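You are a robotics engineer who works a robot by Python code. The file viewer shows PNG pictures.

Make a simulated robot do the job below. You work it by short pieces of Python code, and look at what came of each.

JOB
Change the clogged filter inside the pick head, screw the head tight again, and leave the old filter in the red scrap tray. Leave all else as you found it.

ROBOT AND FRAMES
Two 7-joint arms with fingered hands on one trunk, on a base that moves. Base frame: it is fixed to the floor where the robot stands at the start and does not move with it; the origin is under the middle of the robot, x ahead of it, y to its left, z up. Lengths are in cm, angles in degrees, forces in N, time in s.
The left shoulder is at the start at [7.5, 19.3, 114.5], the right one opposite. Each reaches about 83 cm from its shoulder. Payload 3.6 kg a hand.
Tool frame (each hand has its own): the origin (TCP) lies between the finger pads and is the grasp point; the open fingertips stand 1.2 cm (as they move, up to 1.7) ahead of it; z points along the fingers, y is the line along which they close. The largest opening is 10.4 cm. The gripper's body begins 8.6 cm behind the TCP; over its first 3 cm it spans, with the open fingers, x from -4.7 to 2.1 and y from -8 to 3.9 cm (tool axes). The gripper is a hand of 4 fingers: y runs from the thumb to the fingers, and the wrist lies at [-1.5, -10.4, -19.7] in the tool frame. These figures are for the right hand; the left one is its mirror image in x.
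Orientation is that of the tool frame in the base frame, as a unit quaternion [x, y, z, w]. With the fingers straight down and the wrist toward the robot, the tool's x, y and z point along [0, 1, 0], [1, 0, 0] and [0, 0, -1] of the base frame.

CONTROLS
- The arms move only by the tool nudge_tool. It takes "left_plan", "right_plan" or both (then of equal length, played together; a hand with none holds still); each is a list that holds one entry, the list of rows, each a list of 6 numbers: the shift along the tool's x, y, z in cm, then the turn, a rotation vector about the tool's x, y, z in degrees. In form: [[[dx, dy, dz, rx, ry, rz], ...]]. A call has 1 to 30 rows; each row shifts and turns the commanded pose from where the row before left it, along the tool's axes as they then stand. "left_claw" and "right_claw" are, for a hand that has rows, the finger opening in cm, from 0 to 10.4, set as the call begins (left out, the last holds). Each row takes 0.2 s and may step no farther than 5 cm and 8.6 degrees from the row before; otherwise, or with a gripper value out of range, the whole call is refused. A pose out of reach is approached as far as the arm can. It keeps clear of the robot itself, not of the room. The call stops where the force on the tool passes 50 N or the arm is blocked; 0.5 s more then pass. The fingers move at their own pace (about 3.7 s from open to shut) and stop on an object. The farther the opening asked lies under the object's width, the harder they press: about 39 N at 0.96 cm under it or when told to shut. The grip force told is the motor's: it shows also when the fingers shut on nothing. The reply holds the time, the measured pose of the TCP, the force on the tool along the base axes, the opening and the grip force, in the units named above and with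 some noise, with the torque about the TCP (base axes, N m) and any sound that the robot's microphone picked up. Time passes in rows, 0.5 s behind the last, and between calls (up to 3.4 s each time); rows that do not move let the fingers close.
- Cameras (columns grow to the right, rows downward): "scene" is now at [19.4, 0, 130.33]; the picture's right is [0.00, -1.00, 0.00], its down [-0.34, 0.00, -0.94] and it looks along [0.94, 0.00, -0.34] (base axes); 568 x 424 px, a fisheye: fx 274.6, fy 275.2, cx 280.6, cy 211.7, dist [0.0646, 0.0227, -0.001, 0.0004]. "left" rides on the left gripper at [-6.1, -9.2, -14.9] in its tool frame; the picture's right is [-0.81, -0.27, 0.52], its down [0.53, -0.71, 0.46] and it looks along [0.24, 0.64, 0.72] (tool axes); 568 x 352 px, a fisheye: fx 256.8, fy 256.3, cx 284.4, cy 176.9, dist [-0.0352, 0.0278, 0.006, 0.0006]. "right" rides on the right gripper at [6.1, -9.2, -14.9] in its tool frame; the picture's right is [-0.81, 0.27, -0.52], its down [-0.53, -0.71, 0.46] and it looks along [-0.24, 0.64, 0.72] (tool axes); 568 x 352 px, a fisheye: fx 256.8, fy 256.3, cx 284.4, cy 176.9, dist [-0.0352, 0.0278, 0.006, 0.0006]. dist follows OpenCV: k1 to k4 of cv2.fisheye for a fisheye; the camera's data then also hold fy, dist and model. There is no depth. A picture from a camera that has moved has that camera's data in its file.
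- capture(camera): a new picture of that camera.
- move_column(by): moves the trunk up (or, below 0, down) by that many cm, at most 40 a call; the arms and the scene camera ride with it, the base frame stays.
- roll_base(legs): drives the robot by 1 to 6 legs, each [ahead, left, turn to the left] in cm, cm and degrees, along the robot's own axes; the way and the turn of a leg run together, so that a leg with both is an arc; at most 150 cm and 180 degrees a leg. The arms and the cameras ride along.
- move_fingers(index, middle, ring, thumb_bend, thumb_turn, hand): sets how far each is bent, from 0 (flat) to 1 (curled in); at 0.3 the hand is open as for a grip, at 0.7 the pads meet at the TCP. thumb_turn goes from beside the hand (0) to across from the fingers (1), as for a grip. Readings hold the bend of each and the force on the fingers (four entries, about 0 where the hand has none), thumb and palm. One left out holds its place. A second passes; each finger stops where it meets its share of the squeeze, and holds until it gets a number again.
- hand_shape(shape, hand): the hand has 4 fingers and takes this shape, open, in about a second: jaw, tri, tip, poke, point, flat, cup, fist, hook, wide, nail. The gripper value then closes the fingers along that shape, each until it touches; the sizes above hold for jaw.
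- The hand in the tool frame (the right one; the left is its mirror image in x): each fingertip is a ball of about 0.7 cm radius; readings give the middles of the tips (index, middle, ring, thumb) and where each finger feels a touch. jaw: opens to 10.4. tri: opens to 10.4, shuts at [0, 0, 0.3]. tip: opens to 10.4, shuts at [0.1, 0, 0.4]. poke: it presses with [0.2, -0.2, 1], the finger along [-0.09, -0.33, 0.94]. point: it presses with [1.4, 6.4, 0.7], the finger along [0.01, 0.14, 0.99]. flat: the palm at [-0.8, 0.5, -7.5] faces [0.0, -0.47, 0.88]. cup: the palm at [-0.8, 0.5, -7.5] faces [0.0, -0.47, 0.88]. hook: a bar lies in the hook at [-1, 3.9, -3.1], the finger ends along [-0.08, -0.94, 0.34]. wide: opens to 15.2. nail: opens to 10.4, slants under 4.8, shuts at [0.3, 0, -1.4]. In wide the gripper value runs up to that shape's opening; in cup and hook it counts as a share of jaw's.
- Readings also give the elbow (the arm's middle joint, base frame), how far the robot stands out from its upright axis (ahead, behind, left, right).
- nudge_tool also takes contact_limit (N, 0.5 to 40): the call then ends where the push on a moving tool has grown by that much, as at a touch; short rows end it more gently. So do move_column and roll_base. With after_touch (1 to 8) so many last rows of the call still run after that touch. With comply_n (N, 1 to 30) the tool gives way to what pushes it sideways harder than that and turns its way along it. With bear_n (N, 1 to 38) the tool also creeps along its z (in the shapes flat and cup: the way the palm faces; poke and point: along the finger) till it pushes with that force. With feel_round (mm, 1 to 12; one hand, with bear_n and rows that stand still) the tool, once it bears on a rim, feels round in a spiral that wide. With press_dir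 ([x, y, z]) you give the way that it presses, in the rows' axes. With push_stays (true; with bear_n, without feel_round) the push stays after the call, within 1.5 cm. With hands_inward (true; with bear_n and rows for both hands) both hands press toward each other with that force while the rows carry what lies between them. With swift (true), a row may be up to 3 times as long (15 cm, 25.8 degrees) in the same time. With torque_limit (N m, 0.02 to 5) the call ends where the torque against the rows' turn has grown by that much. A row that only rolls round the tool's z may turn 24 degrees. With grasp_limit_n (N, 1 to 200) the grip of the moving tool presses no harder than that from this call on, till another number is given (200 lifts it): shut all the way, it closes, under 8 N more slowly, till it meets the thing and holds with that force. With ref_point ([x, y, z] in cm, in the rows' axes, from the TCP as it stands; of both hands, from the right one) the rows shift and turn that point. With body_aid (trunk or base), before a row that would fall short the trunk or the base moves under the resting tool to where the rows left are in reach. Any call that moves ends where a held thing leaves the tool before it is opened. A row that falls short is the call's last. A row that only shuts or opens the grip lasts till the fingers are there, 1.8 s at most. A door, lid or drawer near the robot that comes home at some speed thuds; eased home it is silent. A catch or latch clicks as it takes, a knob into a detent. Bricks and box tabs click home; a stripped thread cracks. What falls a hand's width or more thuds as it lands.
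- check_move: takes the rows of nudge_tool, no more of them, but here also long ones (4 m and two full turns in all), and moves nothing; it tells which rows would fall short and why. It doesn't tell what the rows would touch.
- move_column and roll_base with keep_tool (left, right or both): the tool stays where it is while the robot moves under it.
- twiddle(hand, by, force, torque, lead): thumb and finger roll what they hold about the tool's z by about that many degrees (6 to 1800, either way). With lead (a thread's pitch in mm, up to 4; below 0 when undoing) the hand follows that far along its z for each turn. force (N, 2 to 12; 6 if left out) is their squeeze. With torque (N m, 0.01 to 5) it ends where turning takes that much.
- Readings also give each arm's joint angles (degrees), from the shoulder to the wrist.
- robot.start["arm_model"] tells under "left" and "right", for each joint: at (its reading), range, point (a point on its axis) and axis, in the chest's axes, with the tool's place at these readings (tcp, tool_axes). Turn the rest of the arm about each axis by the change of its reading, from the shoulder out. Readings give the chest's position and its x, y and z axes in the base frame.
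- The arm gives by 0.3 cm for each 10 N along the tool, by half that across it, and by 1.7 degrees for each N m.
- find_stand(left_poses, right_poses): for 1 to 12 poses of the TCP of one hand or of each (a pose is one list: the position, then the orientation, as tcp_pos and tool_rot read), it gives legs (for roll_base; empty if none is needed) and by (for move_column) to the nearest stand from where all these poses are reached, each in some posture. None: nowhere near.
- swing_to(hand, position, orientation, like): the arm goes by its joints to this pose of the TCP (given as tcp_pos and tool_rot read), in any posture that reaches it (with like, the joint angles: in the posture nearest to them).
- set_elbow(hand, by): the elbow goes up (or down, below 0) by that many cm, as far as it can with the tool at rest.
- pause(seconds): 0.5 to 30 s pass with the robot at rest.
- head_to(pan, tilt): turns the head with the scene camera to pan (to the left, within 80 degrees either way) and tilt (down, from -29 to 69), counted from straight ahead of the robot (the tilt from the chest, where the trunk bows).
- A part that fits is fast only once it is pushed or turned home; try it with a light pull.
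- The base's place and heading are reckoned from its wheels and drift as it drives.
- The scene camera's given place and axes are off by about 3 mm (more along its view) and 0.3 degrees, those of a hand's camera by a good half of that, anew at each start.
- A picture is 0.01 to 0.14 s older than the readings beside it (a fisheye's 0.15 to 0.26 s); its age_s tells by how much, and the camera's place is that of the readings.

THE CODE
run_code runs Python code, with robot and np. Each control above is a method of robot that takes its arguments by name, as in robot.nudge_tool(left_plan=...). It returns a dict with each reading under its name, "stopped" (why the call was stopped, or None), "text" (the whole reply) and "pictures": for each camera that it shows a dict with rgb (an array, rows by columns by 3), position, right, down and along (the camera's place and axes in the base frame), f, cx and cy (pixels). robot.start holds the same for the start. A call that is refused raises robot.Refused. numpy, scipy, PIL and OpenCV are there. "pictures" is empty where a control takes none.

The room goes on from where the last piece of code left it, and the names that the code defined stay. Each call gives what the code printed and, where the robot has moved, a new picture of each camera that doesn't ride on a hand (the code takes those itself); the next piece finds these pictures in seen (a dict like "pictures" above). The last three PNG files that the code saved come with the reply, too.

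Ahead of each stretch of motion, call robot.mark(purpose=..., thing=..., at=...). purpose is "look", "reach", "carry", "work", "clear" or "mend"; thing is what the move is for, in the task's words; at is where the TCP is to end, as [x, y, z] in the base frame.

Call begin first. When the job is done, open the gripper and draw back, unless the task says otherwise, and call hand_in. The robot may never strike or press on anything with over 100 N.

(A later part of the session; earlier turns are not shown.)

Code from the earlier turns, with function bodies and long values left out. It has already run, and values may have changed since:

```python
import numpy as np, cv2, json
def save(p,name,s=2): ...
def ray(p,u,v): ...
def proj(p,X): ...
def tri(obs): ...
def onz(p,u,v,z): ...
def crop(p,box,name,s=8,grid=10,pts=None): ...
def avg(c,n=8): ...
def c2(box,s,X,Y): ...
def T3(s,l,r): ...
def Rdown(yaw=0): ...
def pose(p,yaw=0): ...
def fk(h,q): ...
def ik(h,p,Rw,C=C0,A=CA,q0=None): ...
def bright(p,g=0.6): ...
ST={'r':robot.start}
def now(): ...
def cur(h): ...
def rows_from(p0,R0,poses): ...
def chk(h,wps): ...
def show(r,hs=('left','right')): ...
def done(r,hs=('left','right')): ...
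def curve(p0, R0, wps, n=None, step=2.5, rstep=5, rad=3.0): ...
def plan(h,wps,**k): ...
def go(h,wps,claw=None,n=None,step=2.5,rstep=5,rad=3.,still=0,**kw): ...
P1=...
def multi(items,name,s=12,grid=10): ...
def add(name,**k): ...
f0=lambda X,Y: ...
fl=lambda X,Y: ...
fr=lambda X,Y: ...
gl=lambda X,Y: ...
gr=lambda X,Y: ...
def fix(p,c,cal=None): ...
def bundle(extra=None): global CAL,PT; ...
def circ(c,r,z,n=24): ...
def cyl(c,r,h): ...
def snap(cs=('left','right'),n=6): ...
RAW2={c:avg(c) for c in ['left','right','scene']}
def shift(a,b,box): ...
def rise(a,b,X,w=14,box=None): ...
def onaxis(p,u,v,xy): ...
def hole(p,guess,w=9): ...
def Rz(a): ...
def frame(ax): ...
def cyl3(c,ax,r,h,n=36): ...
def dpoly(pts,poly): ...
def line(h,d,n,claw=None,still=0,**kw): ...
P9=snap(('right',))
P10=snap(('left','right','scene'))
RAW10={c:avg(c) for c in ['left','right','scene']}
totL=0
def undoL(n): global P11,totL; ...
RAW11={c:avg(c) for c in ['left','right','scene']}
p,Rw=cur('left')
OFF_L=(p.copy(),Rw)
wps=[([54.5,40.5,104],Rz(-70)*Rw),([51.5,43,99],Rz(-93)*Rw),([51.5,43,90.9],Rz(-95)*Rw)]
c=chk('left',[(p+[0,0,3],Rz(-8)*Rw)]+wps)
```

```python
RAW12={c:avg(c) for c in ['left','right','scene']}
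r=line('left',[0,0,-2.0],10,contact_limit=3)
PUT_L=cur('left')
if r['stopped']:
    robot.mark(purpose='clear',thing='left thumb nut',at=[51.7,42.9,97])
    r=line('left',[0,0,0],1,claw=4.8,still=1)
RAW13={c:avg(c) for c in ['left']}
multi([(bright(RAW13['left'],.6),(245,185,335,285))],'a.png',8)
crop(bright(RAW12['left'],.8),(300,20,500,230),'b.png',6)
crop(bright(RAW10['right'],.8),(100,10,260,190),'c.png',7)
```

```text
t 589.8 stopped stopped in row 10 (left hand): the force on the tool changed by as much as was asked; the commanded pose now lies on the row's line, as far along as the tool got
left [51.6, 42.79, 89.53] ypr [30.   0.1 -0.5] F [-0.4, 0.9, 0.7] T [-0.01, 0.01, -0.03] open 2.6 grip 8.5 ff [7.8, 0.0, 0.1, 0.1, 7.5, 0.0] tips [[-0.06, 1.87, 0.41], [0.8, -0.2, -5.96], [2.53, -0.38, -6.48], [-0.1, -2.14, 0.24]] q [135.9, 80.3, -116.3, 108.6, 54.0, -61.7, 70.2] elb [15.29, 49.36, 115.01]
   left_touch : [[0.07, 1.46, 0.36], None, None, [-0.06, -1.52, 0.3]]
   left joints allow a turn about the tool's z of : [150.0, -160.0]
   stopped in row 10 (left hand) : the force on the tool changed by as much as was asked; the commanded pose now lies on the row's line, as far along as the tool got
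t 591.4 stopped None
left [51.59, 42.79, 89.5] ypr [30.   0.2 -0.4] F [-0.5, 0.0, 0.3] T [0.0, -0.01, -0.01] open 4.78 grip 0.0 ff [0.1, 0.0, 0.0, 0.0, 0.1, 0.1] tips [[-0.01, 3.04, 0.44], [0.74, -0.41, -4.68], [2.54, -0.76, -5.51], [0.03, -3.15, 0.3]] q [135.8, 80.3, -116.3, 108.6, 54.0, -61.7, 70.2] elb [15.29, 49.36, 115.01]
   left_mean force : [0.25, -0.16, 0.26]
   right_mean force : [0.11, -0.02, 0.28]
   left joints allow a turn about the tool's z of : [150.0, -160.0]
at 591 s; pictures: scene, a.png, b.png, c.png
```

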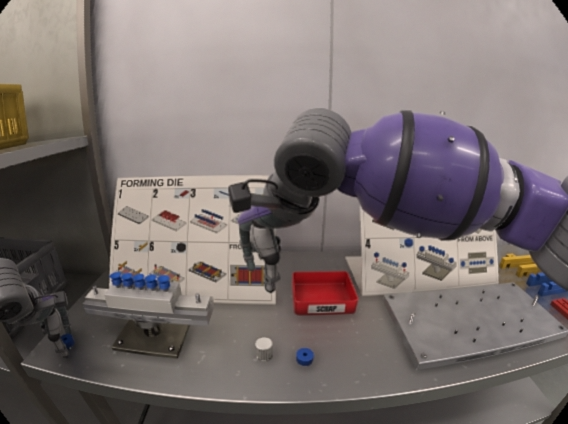

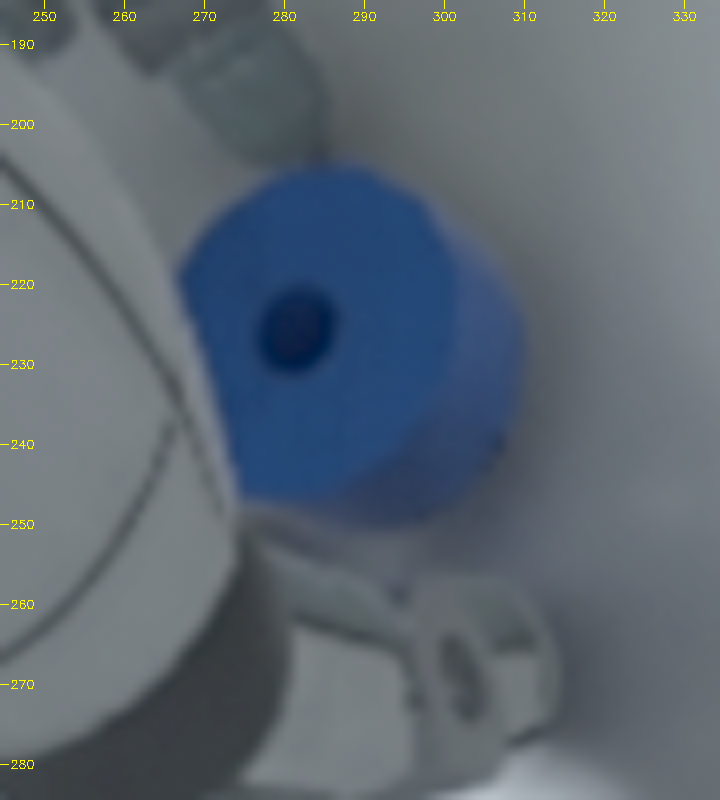

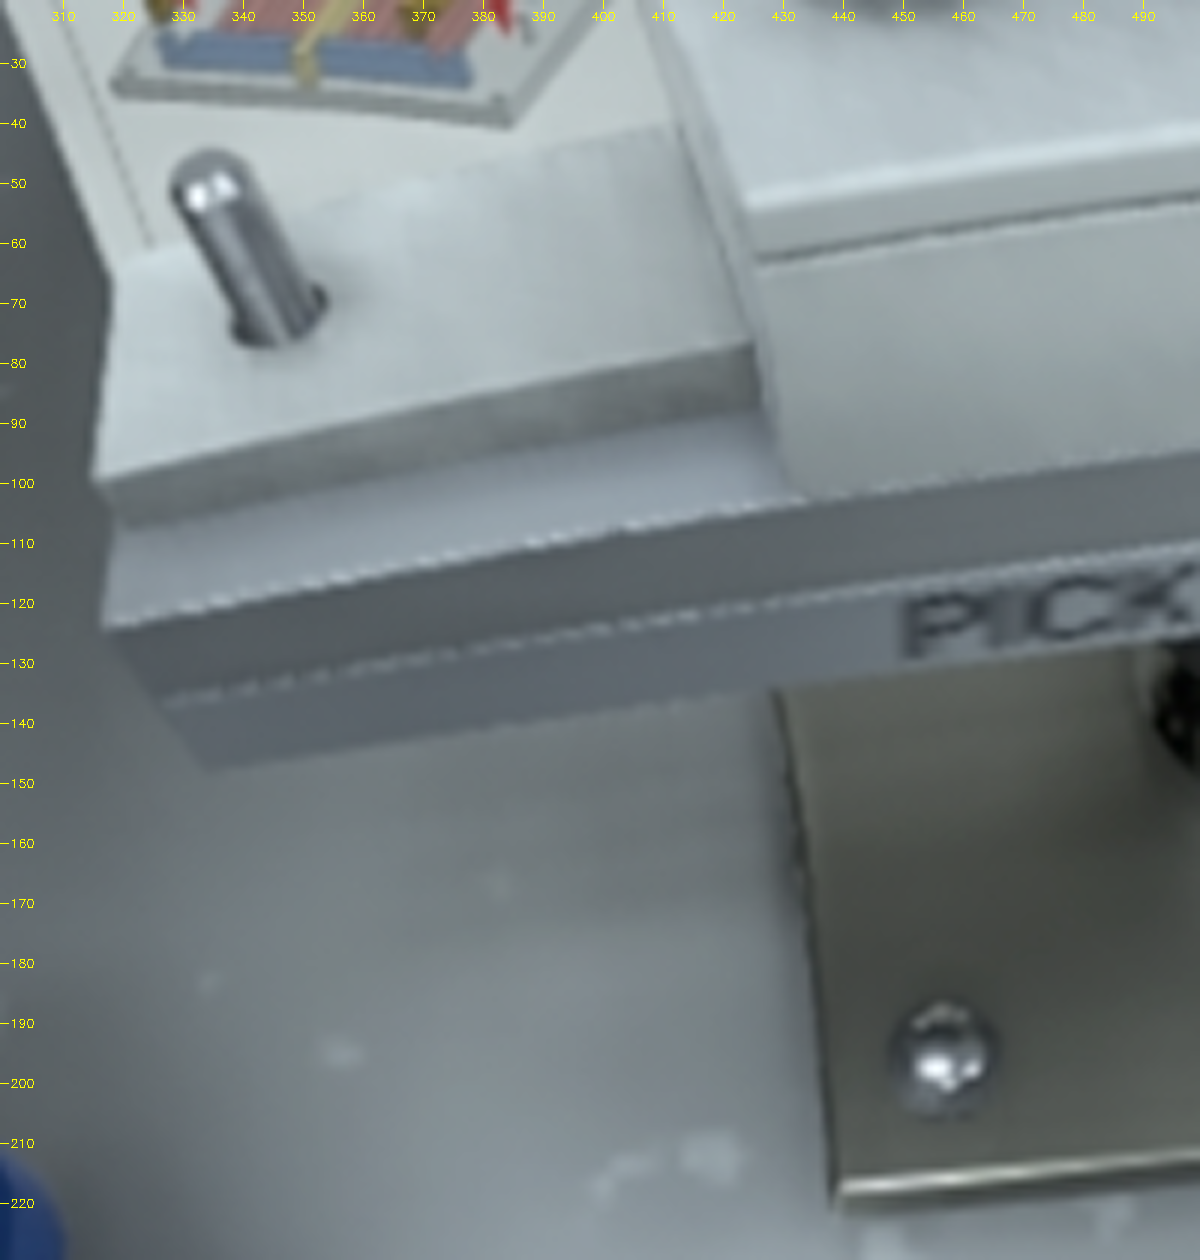

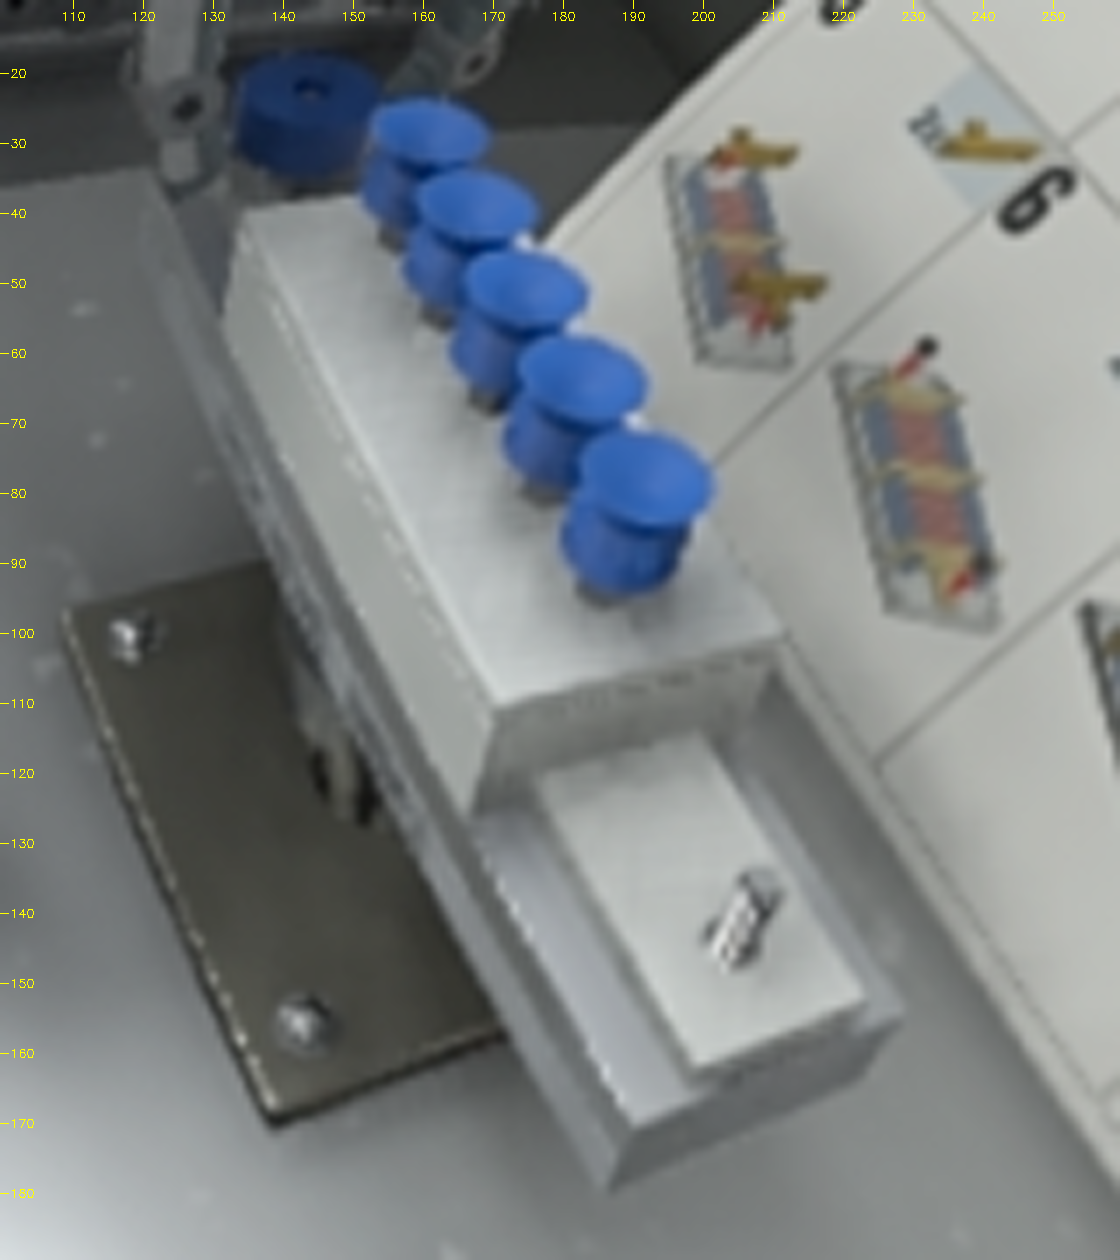

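```python
p,Rw=cur('left')
COV=np.array([58.74,25.46,98.4])
wps=[(p+[0,0,14],Rdown(24)),([57.5,29,107],Rdown(4)),([58.74,25.46,105],Rdown(0))]
c=chk('left',wps+[(COV,Rdown(0))])
if 'every row' in c['text']:
    robot.mark(purpose='reach',thing='cover of the pick head',at=list(COV))
    r=go('left',wps,rad=6,step=3,claw=8.5)
    r=done(robot.hand_shape(shape='tri',hand='left'),('left',))
    RAW14={c:avg(c) for c in ['left','right','scene']}
    for c in ['left','right']: save(RAW14[c],c+'.png')
```

```text
every row is in reach
left fingertips at the last pose, as now bent (base frame): [[61.8, 25.5, 98.0], [58.3, 26.3, 103.1], [58.0, 28.0, 104.0], [55.5, 25.5, 98.1]]
t 594.7 stopped None
left [58.76, 25.3, 104.99] ypr [0.  0.2 0.2] F [0.1, -0.6, 0.0] T [-0.01, 0.0, -0.04] open 8.52 grip 0.1 ff [0.1, 0.0, 0.0, 0.0, 0.0, 0.1] tips [[0.02, 4.98, 0.37], [0.74, -0.41, -4.68], [2.54, -0.76, -5.51], [0.01, -5.03, 0.28]] q [145.3, 57.3, -103.7, 100.6, 78.7, -68.3, 46.1] elb [25.32, 44.09, 121.32]
   left joints allow a turn about the tool's z of : [110.0, -130.0]
t 595.6 stopped None
left [58.75, 25.35, 105.02] ypr [0.  0.1 0.1] F [0.4, -1.0, 1.2] T [0.0, 0.01, -0.01] open 10.17 grip 0.2 ff [0.1, 0.0, 0.1, 0.0, 0.0, 0.0] tips [[-0.8, 5.88, 0.23], [0.86, 5.62, 0.47], [2.54, -0.76, -5.51], [0.03, -5.93, 0.18]] q [145.3, 57.3, -103.7, 100.6, 78.7, -68.3, 46.2] elb [25.22, 43.93, 121.62]
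at 596 s; pictures: scene, left.png, right.png
```

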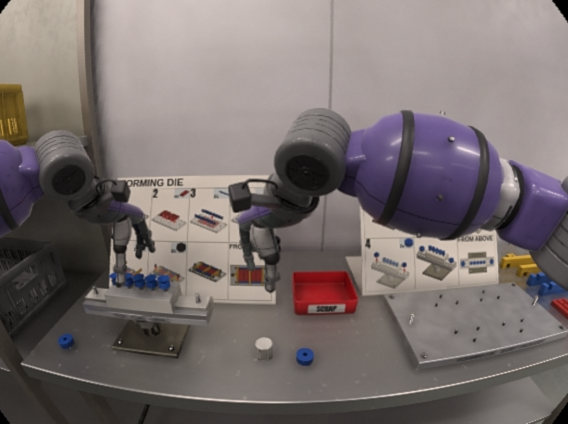

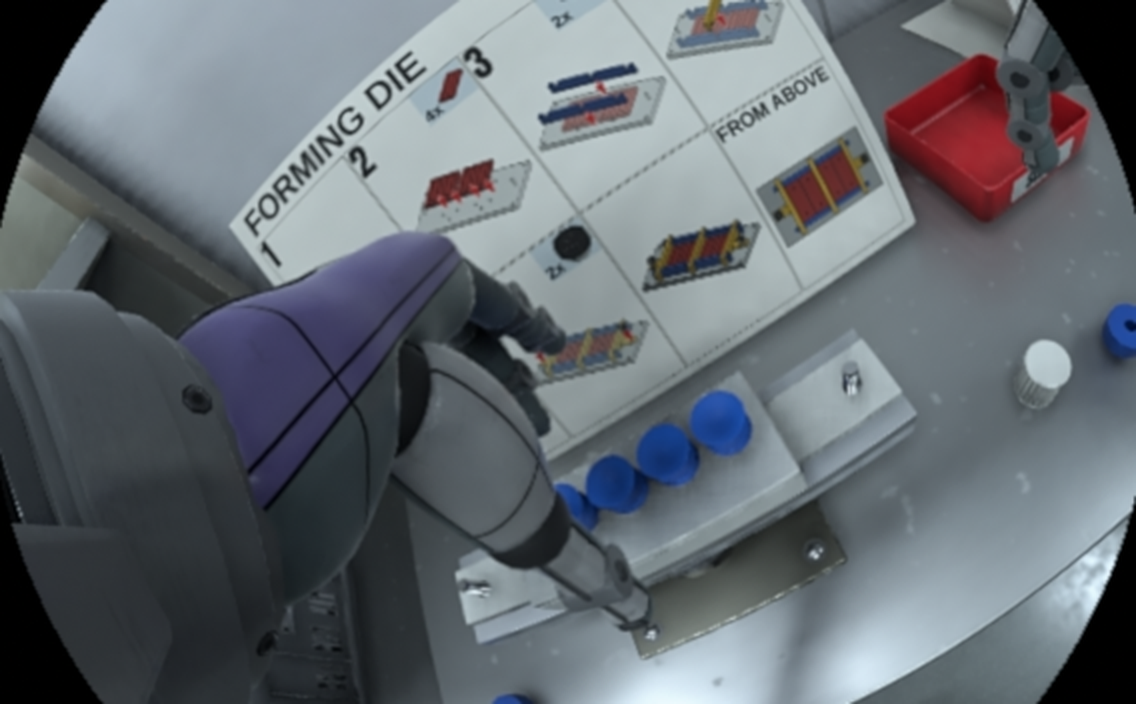

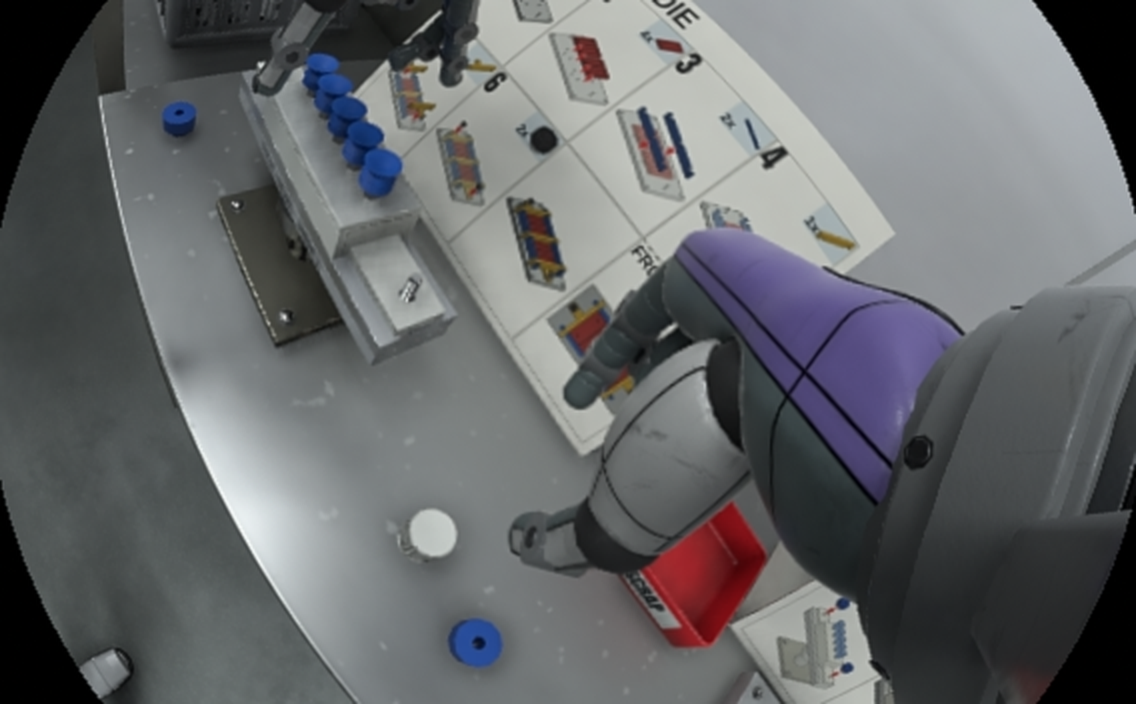

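```python
p,Rw=cur('left')
Rc,Sc=fix(RAW14['right'],'right'),fix(RAW14['scene'],'scene')
tips=p+Rw.apply(np.array(ST['r']['left_fingertips']))
cup=circ([58.74,27.95],1.15,101.9+(p[2]-98.4),12)
pts=np.vstack([tips,cup])
multi([(bright(Rc,.6),(180,0,260,60),proj(Rc,pts)),(bright(Sc,.6),(120,205,170,265),proj(Sc,pts))],'a.png',11)
def intool(p,u,v,tcp,Rw,x):
    o,d=ray(p,u,v);o=Rw.inv().apply(o-tcp);d=Rw.inv().apply(d);return (o+d*(x-o[0])/d[0]).round(2)
multi([(bright(fix(RAW2['right'],'right'),.6),(70,0,180,70)),],'b.png',10)
```

```text
at 596 s; pictures: a.png, b.png
```

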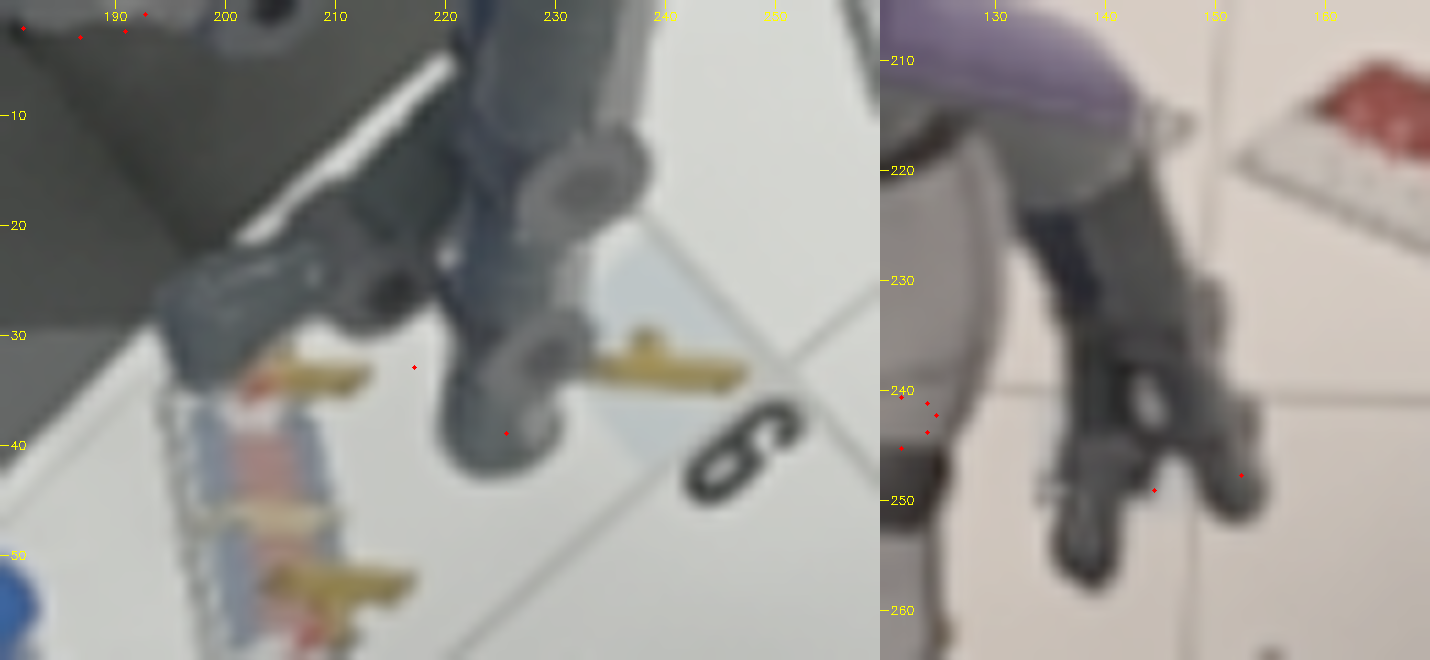

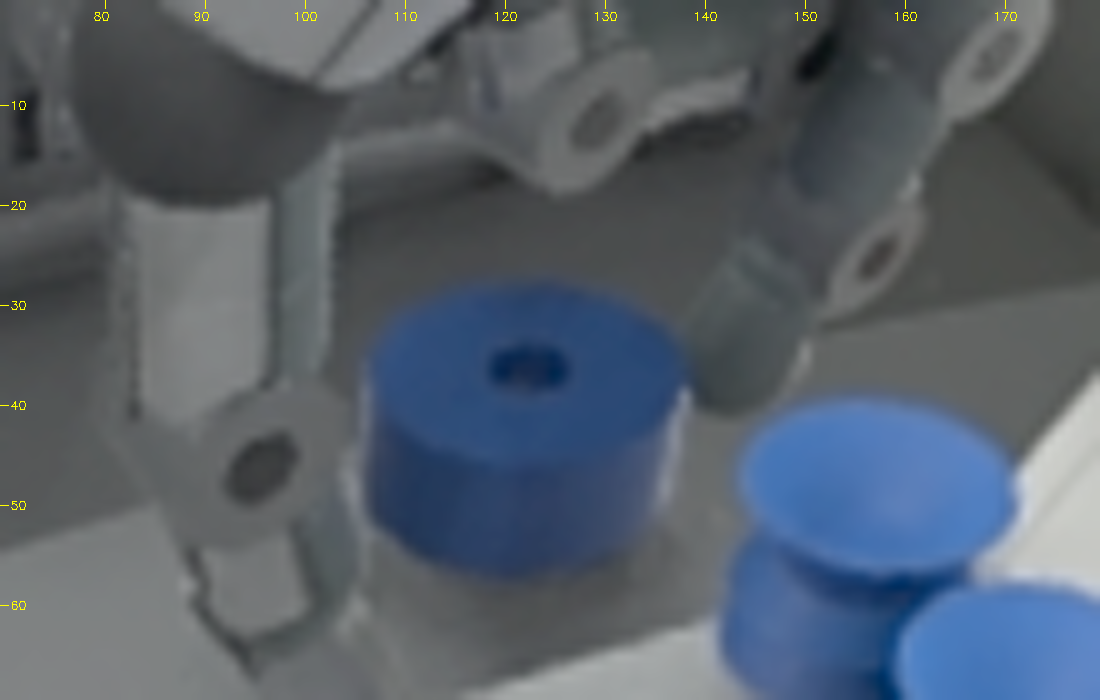

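```python
q=fix(RAW2['right'],'right');tcp=np.array([58.63,36.43,98.9]);Rw=Rdown(15.1)
for nm,u,v,x in [('mid DIP',128.5,11.5,.2),('mid DIP low',126,18.5,.4),('mid PIP',151,5,.2),('ring low',137,13.5,2.2),('ring low2',145,12,2.2),('index end',142,40.5,0),('thumb end',94,64,0)]:
    print(nm,intool(q,u,v,tcp,Rw,x))
q=fix(P1['right'],'right')
multi([(bright(q,.5),(70,0,190,75)),],'b.png',10)
q=fix(RAW11['scene'],'scene');tcp,Rw=OFF_L
multi([(bright(q,.5),(55,240,115,300),proj(q,tcp+Rw.apply([[2.5,1.15,-3.5],[2.5,0,-3.5],[2.5,-1.15,-3.5],[2.5,-.4,-6.5],[.8,-.2,-6],[0,1.87,.4]]))),],'a.png',12)
```

```text
mid DIP [ 0.2   0.47 -2.99]
mid DIP low [ 0.4   0.51 -2.13]
mid PIP [ 0.2   3.33 -2.91]
ring low [ 2.2   3.71 -0.84]
ring low2 [ 2.2   4.93 -0.67]
index end [0.   3.06 1.24]
thumb end [ 0.   -3.23  1.1 ]
at 596 s; pictures: b.png, a.png
```

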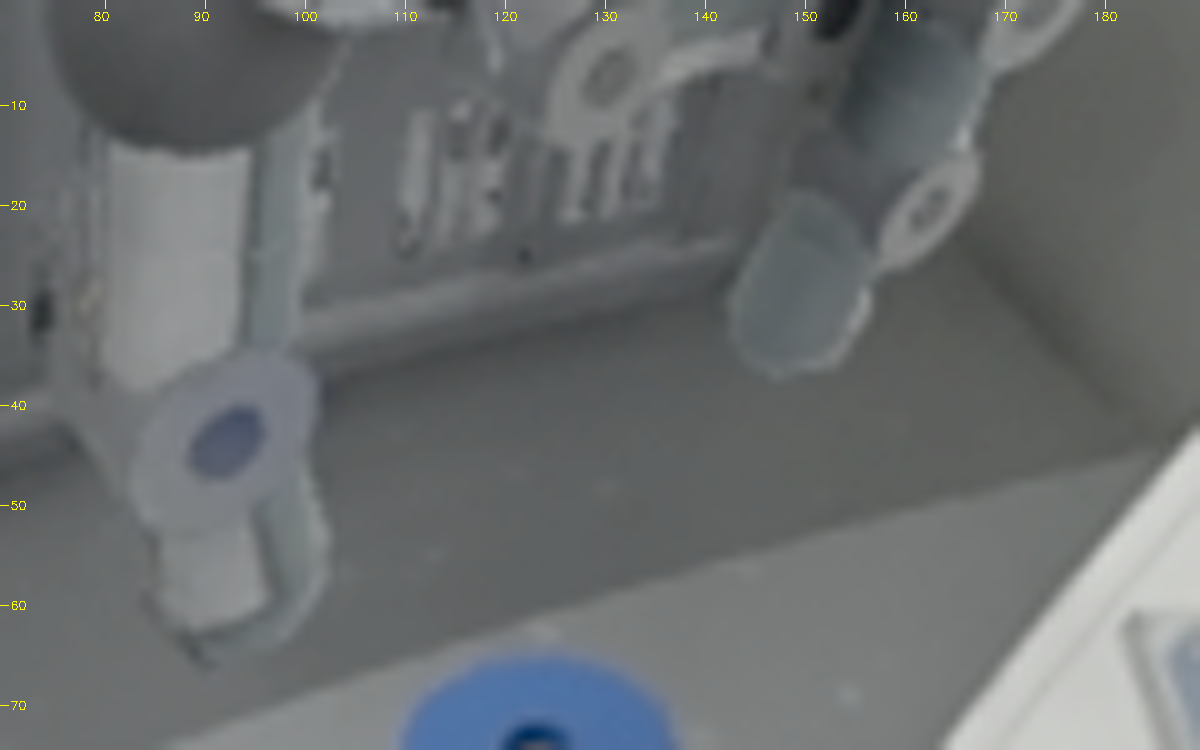

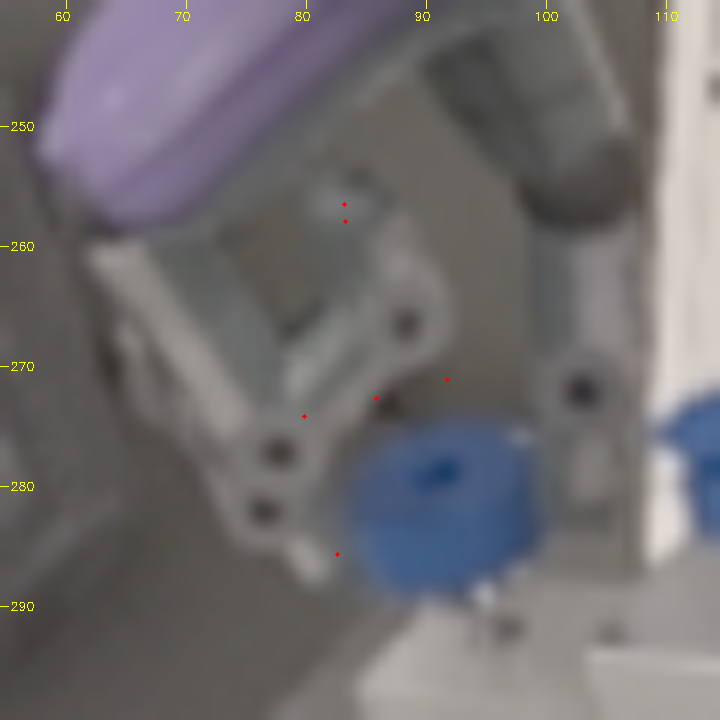

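```python
r=done(robot.move_fingers(hand='left',ring=0.3),('left',));print(r['left_bend'],r['left_shape'])
if r['left_fingertips'][2][1]>4:
    r=go('left',[(COV,Rdown(0))],n=7,still=2,grasp_limit_n=16);print(r['left_bend'],r['left_shape'])
RAW15={c:avg(c) for c in ['left','right','scene']}
for c in ['left','right']: save(RAW15[c],c+'.png')
```

```text
t 596.9 stopped None
left [58.75, 25.35, 105.02] ypr [0.  0.1 0.1] F [0.3, -0.4, -0.4] T [0.02, -0.01, -0.04] open 10.36 grip 0.0 ff [0.0, 0.0, 0.0, 0.1, 0.0, 0.0] tips [[-0.84, 5.92, 0.28], [0.86, 5.92, 0.36], [2.67, -0.59, -4.65], [-0.08, -5.91, 0.17]] q [145.3, 57.3, -103.7, 100.6, 78.7, -68.3, 46.2] elb [25.22, 43.93, 121.62]
   left_mean force : [0.02, -0.18, 0.27]
   right_mean force : [0.07, -0.05, 0.07]
[0.3, 0.3, 0.89, 0.3, 0.97] fingers
at 597 s; pictures: scene, left.png, right.png
```

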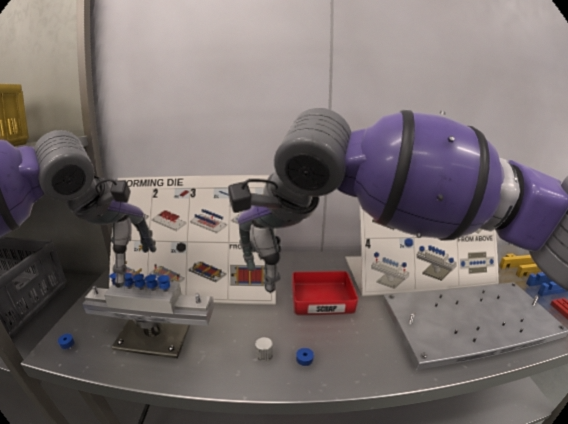

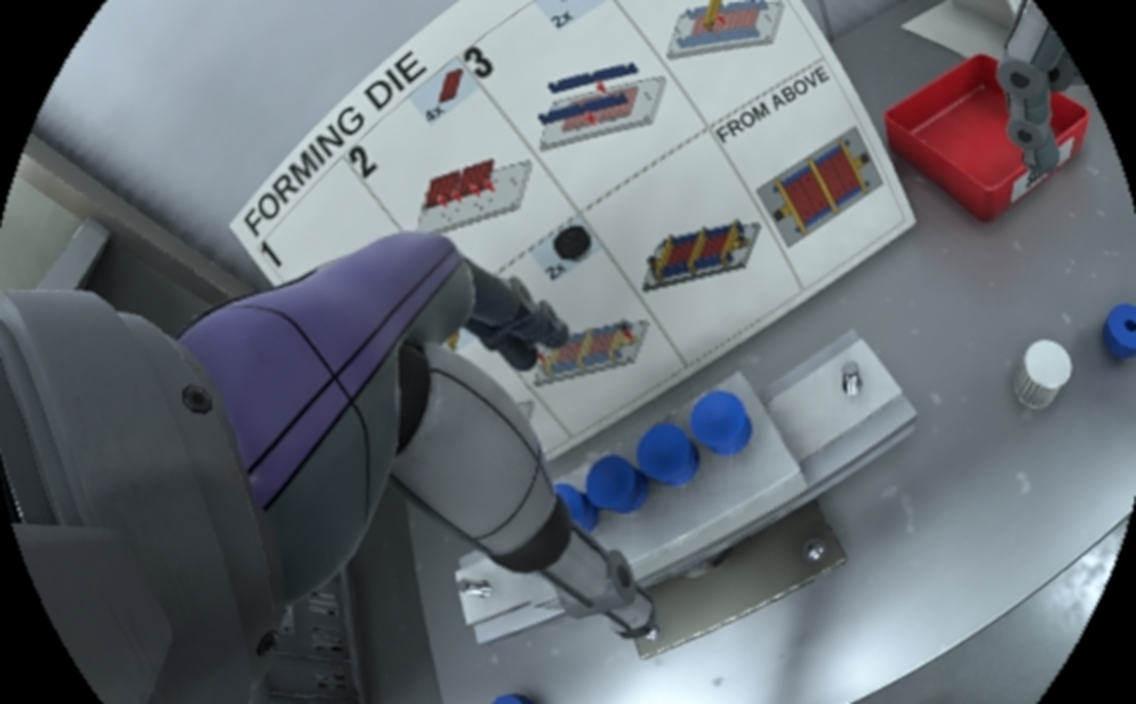

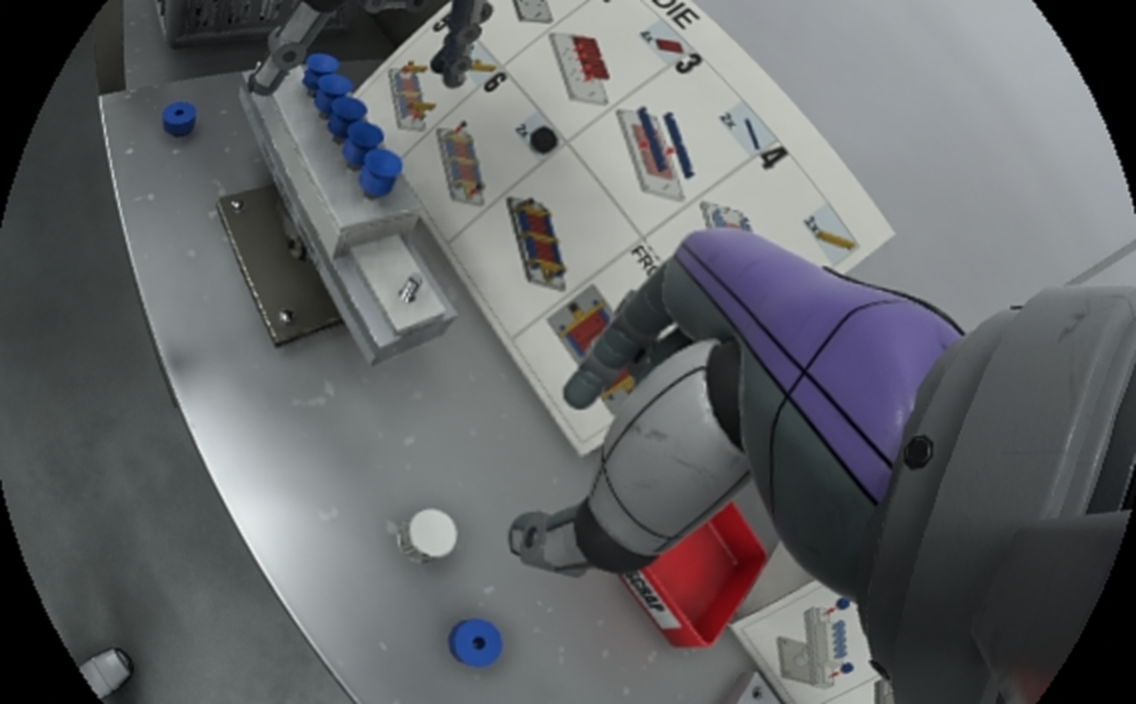

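```python
r=done(robot.pause(seconds=2.5),('left',));print(r['left_bend'],r['left_shape'])
if r['left_bend'][2]<0.7:
    r=go('left',[(COV,Rdown(0))],n=10,still=2,grasp_limit_n=16);print(r['left_bend'],r['left_shape'])
RAW16={c:avg(c) for c in ['left','right','scene']}
for c in ['left','right']: save(RAW16[c],c+'.png')
```

```text
t 599.4 stopped None
left [58.75, 25.35, 105.02] ypr [0.  0.1 0.1] F [0.0, 0.3, -0.9] T [0.0, 0.01, 0.0] open 10.36 grip 0.1 ff [0.0, 0.1, 0.0, 0.1, 0.0, 0.0] tips [[-0.84, 5.92, 0.28], [0.86, 5.92, 0.36], [2.64, 0.95, -2.36], [-0.08, -5.91, 0.17]] q [145.3, 57.3, -103.7, 100.6, 78.7, -68.3, 46.2] elb [25.22, 43.93, 121.62]
   left_mean force : [-0.08, -0.02, -0.06]
   right_mean force : [-0.02, -0.07, -0.1]
[0.3, 0.3, 0.75, 0.3, 0.97] fingers
at 599 s; pictures: scene, left.png, right.png
```

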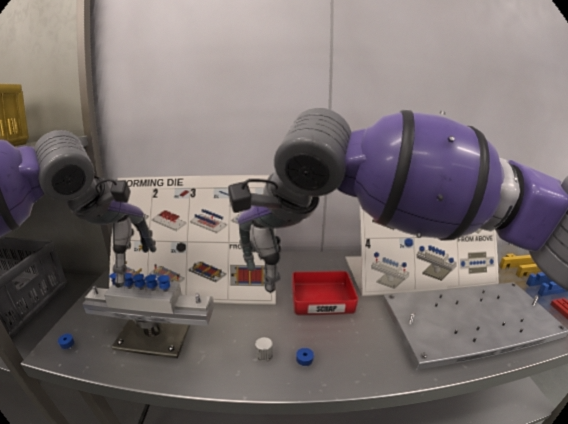

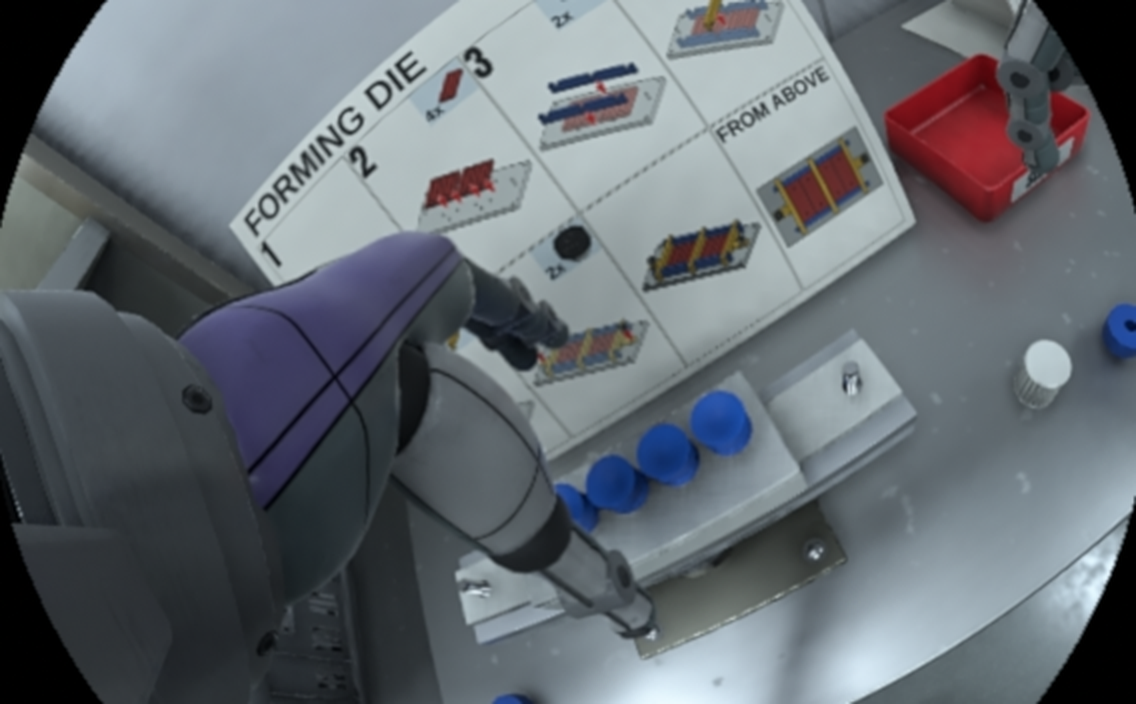

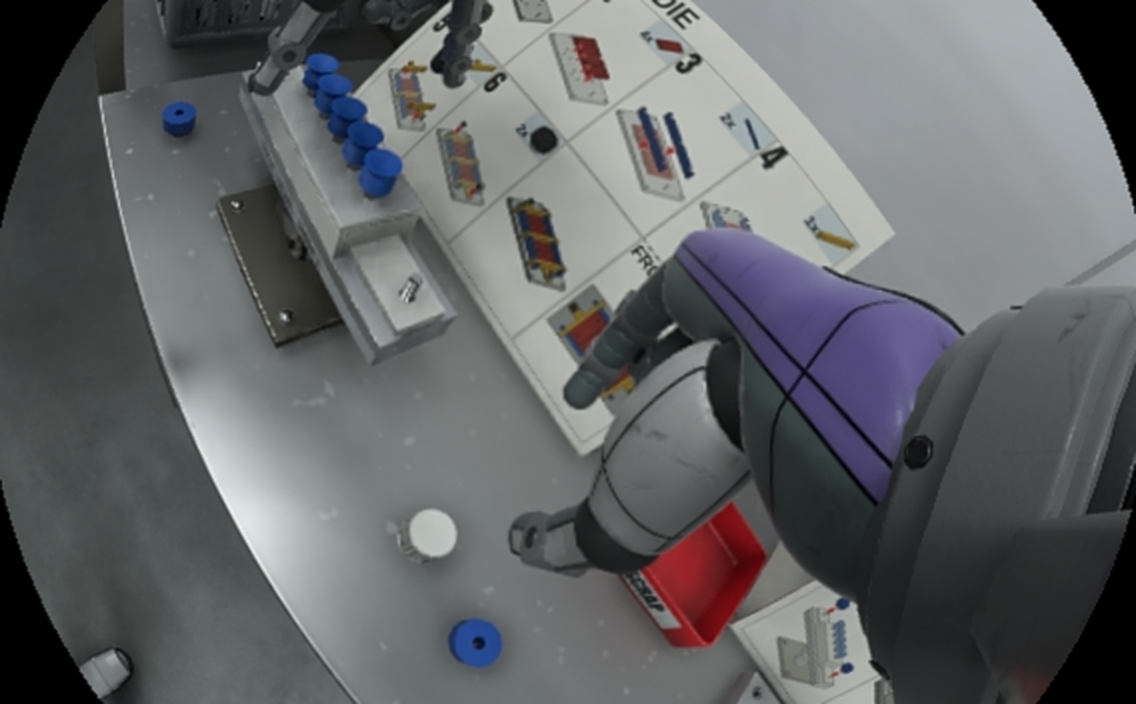

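```python
r=done(robot.move_fingers(hand='left',index=0.42,middle=0.42,thumb_bend=0.42,ring=0.3),('left',));print(r['left_bend'])
r=go('left',[(COV,Rdown(0))],n=24,still=1,grasp_limit_n=16,contact_limit=4);print(r['left_bend'],r['left_shape'])
RAW17={c:avg(c) for c in ['left','right','scene']}
for c in ['left','right']: save(RAW17[c],c+'.png')
```

```text
t 600.7 stopped None
left [58.75, 25.35, 105.02] ypr [0.  0.1 0.1] F [1.1, -1.0, 0.0] T [-0.03, 0.01, -0.04] open 10.19 grip 0.1 ff [0.0, 0.0, 0.0, 0.0, 0.0, 0.0] tips [[-0.72, 5.62, 0.29], [1.11, 4.63, 0.49], [2.67, 2.05, -1.47], [-0.14, -6.01, 0.14]] q [145.3, 57.3, -103.7, 100.6, 78.7, -68.3, 46.2] elb [25.22, 43.93, 121.62]
   left_mean force : [0.1, 0.15, -0.17]
   right_mean force : [0.03, 0.02, 0.14]
[0.33, 0.4, 0.69, 0.35, 0.97]
t 605.9 stopped None
left [58.82, 25.58, 98.41] ypr [0.  0.1 0.1] F [-0.2, -0.2, 0.8] T [-0.03, -0.01, 0.01] open 7.34 grip 0.0 ff [0.0, 0.1, 0.0, 0.1, 0.1, 0.0] tips [[-0.56, 4.38, 0.39], [1.12, 4.38, 0.41], [2.7, 5.97, -0.02], [-0.31, -4.57, 0.29]] q [139.4, 58.9, -107.6, 103.7, 71.4, -61.1, 51.1] elb [25.47, 44.3, 119.59]
   left joints allow a turn about the tool's z of : [120.0, -150.0]
[0.42, 0.42, 0.3, 0.42, 0.98] fingers
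at 606 s; pictures: scene, left.png, right.png
```

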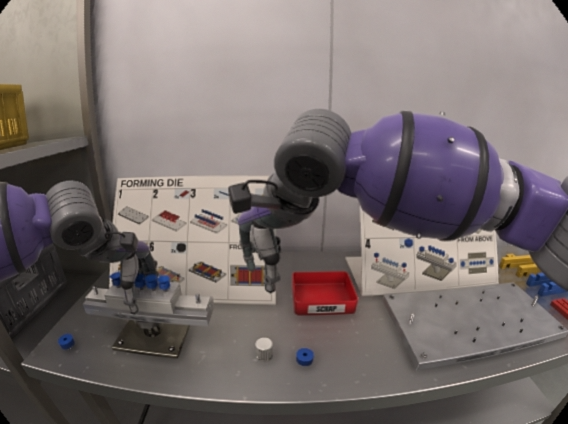

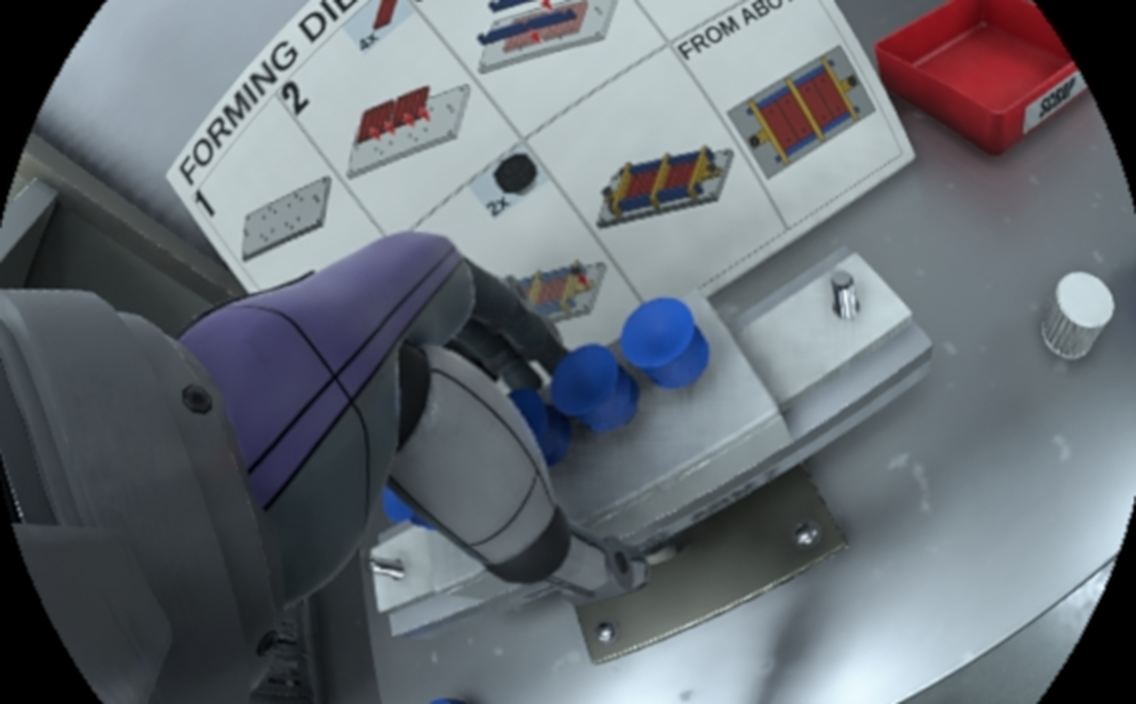

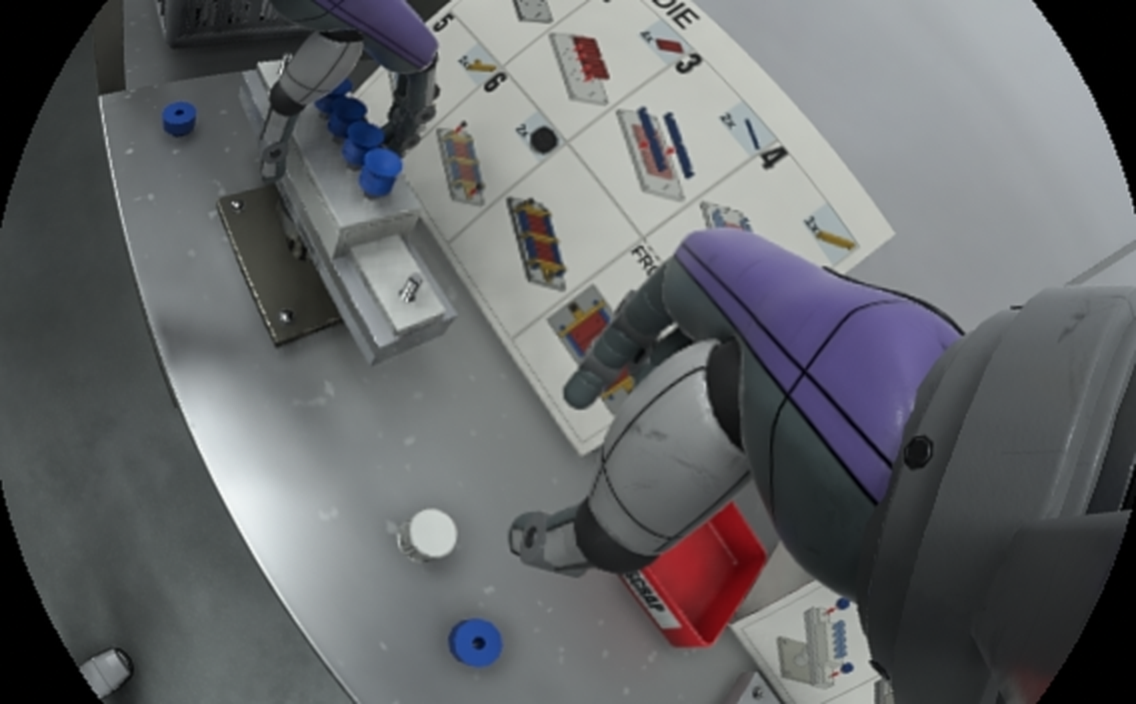

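```python
r=done(robot.move_fingers(hand='left',index=0.7,middle=0.7,thumb_bend=0.7,thumb_turn=1.0),('left',));print(r['left_bend'])
r=done(robot.pause(seconds=1.5),('left',));print(r['left_bend'])
RAW18={c:avg(c) for c in ['left','right','scene']}
save(RAW18['left'],'left.png')
```

```text
t 607.2 stopped None
left [58.5, 25.35, 98.63] ypr [ 0.2  0.2 -0.1] F [-7.2, -4.6, 2.6] T [-0.02, 0.03, 0.26] open 5.26 grip 9.2 ff [2.1, 2.9, 0.1, 0.0, 13.0, 0.0] tips [[-0.83, 3.48, 0.73], [1.26, 3.46, 0.95], [2.7, 5.97, -0.02], [0.53, -3.16, 0.49]] q [139.5, 58.7, -107.6, 103.9, 71.5, -61.6, 51.6] elb [25.28, 44.52, 119.43]
   left_mean force : [-4.57, -1.79, 1.37]
   left_touch : [[-0.78, 3.03, 0.65], [1.24, 2.99, 0.89], None, [0.43, -2.56, 0.46]]
   right_mean force : [0.24, -0.01, -0.15]
[0.46, 0.46, 0.3, 0.37, 1.0]
t 608.7 stopped None
left [58.5, 25.36, 98.64] ypr [ 0.2  0.2 -0.1] F [-6.9, -3.9, 2.9] T [0.01, 0.07, 0.26] open 5.26 grip 9.4 ff [2.0, 3.0, 0.0, 0.1, 13.0, 0.0] tips [[-0.83, 3.48, 0.73], [1.26, 3.46, 0.95], [2.7, 5.97, -0.02], [0.53, -3.16, 0.49]] q [139.5, 58.7, -107.6, 103.9, 71.5, -61.6, 51.6] elb [25.26, 44.7, 119.44]
   left_mean force : [-7.88, -4.04, 2.78]
   left_touch : [[-0.78, 3.03, 0.69], [1.33, 3.01, 0.9], None, [0.49, -2.62, 0.52]]
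   right_mean force : [0.05, -0.02, -0.17]
[0.46, 0.46, 0.3, 0.36, 1.0]
at 609 s; pictures: scene, left.png
```

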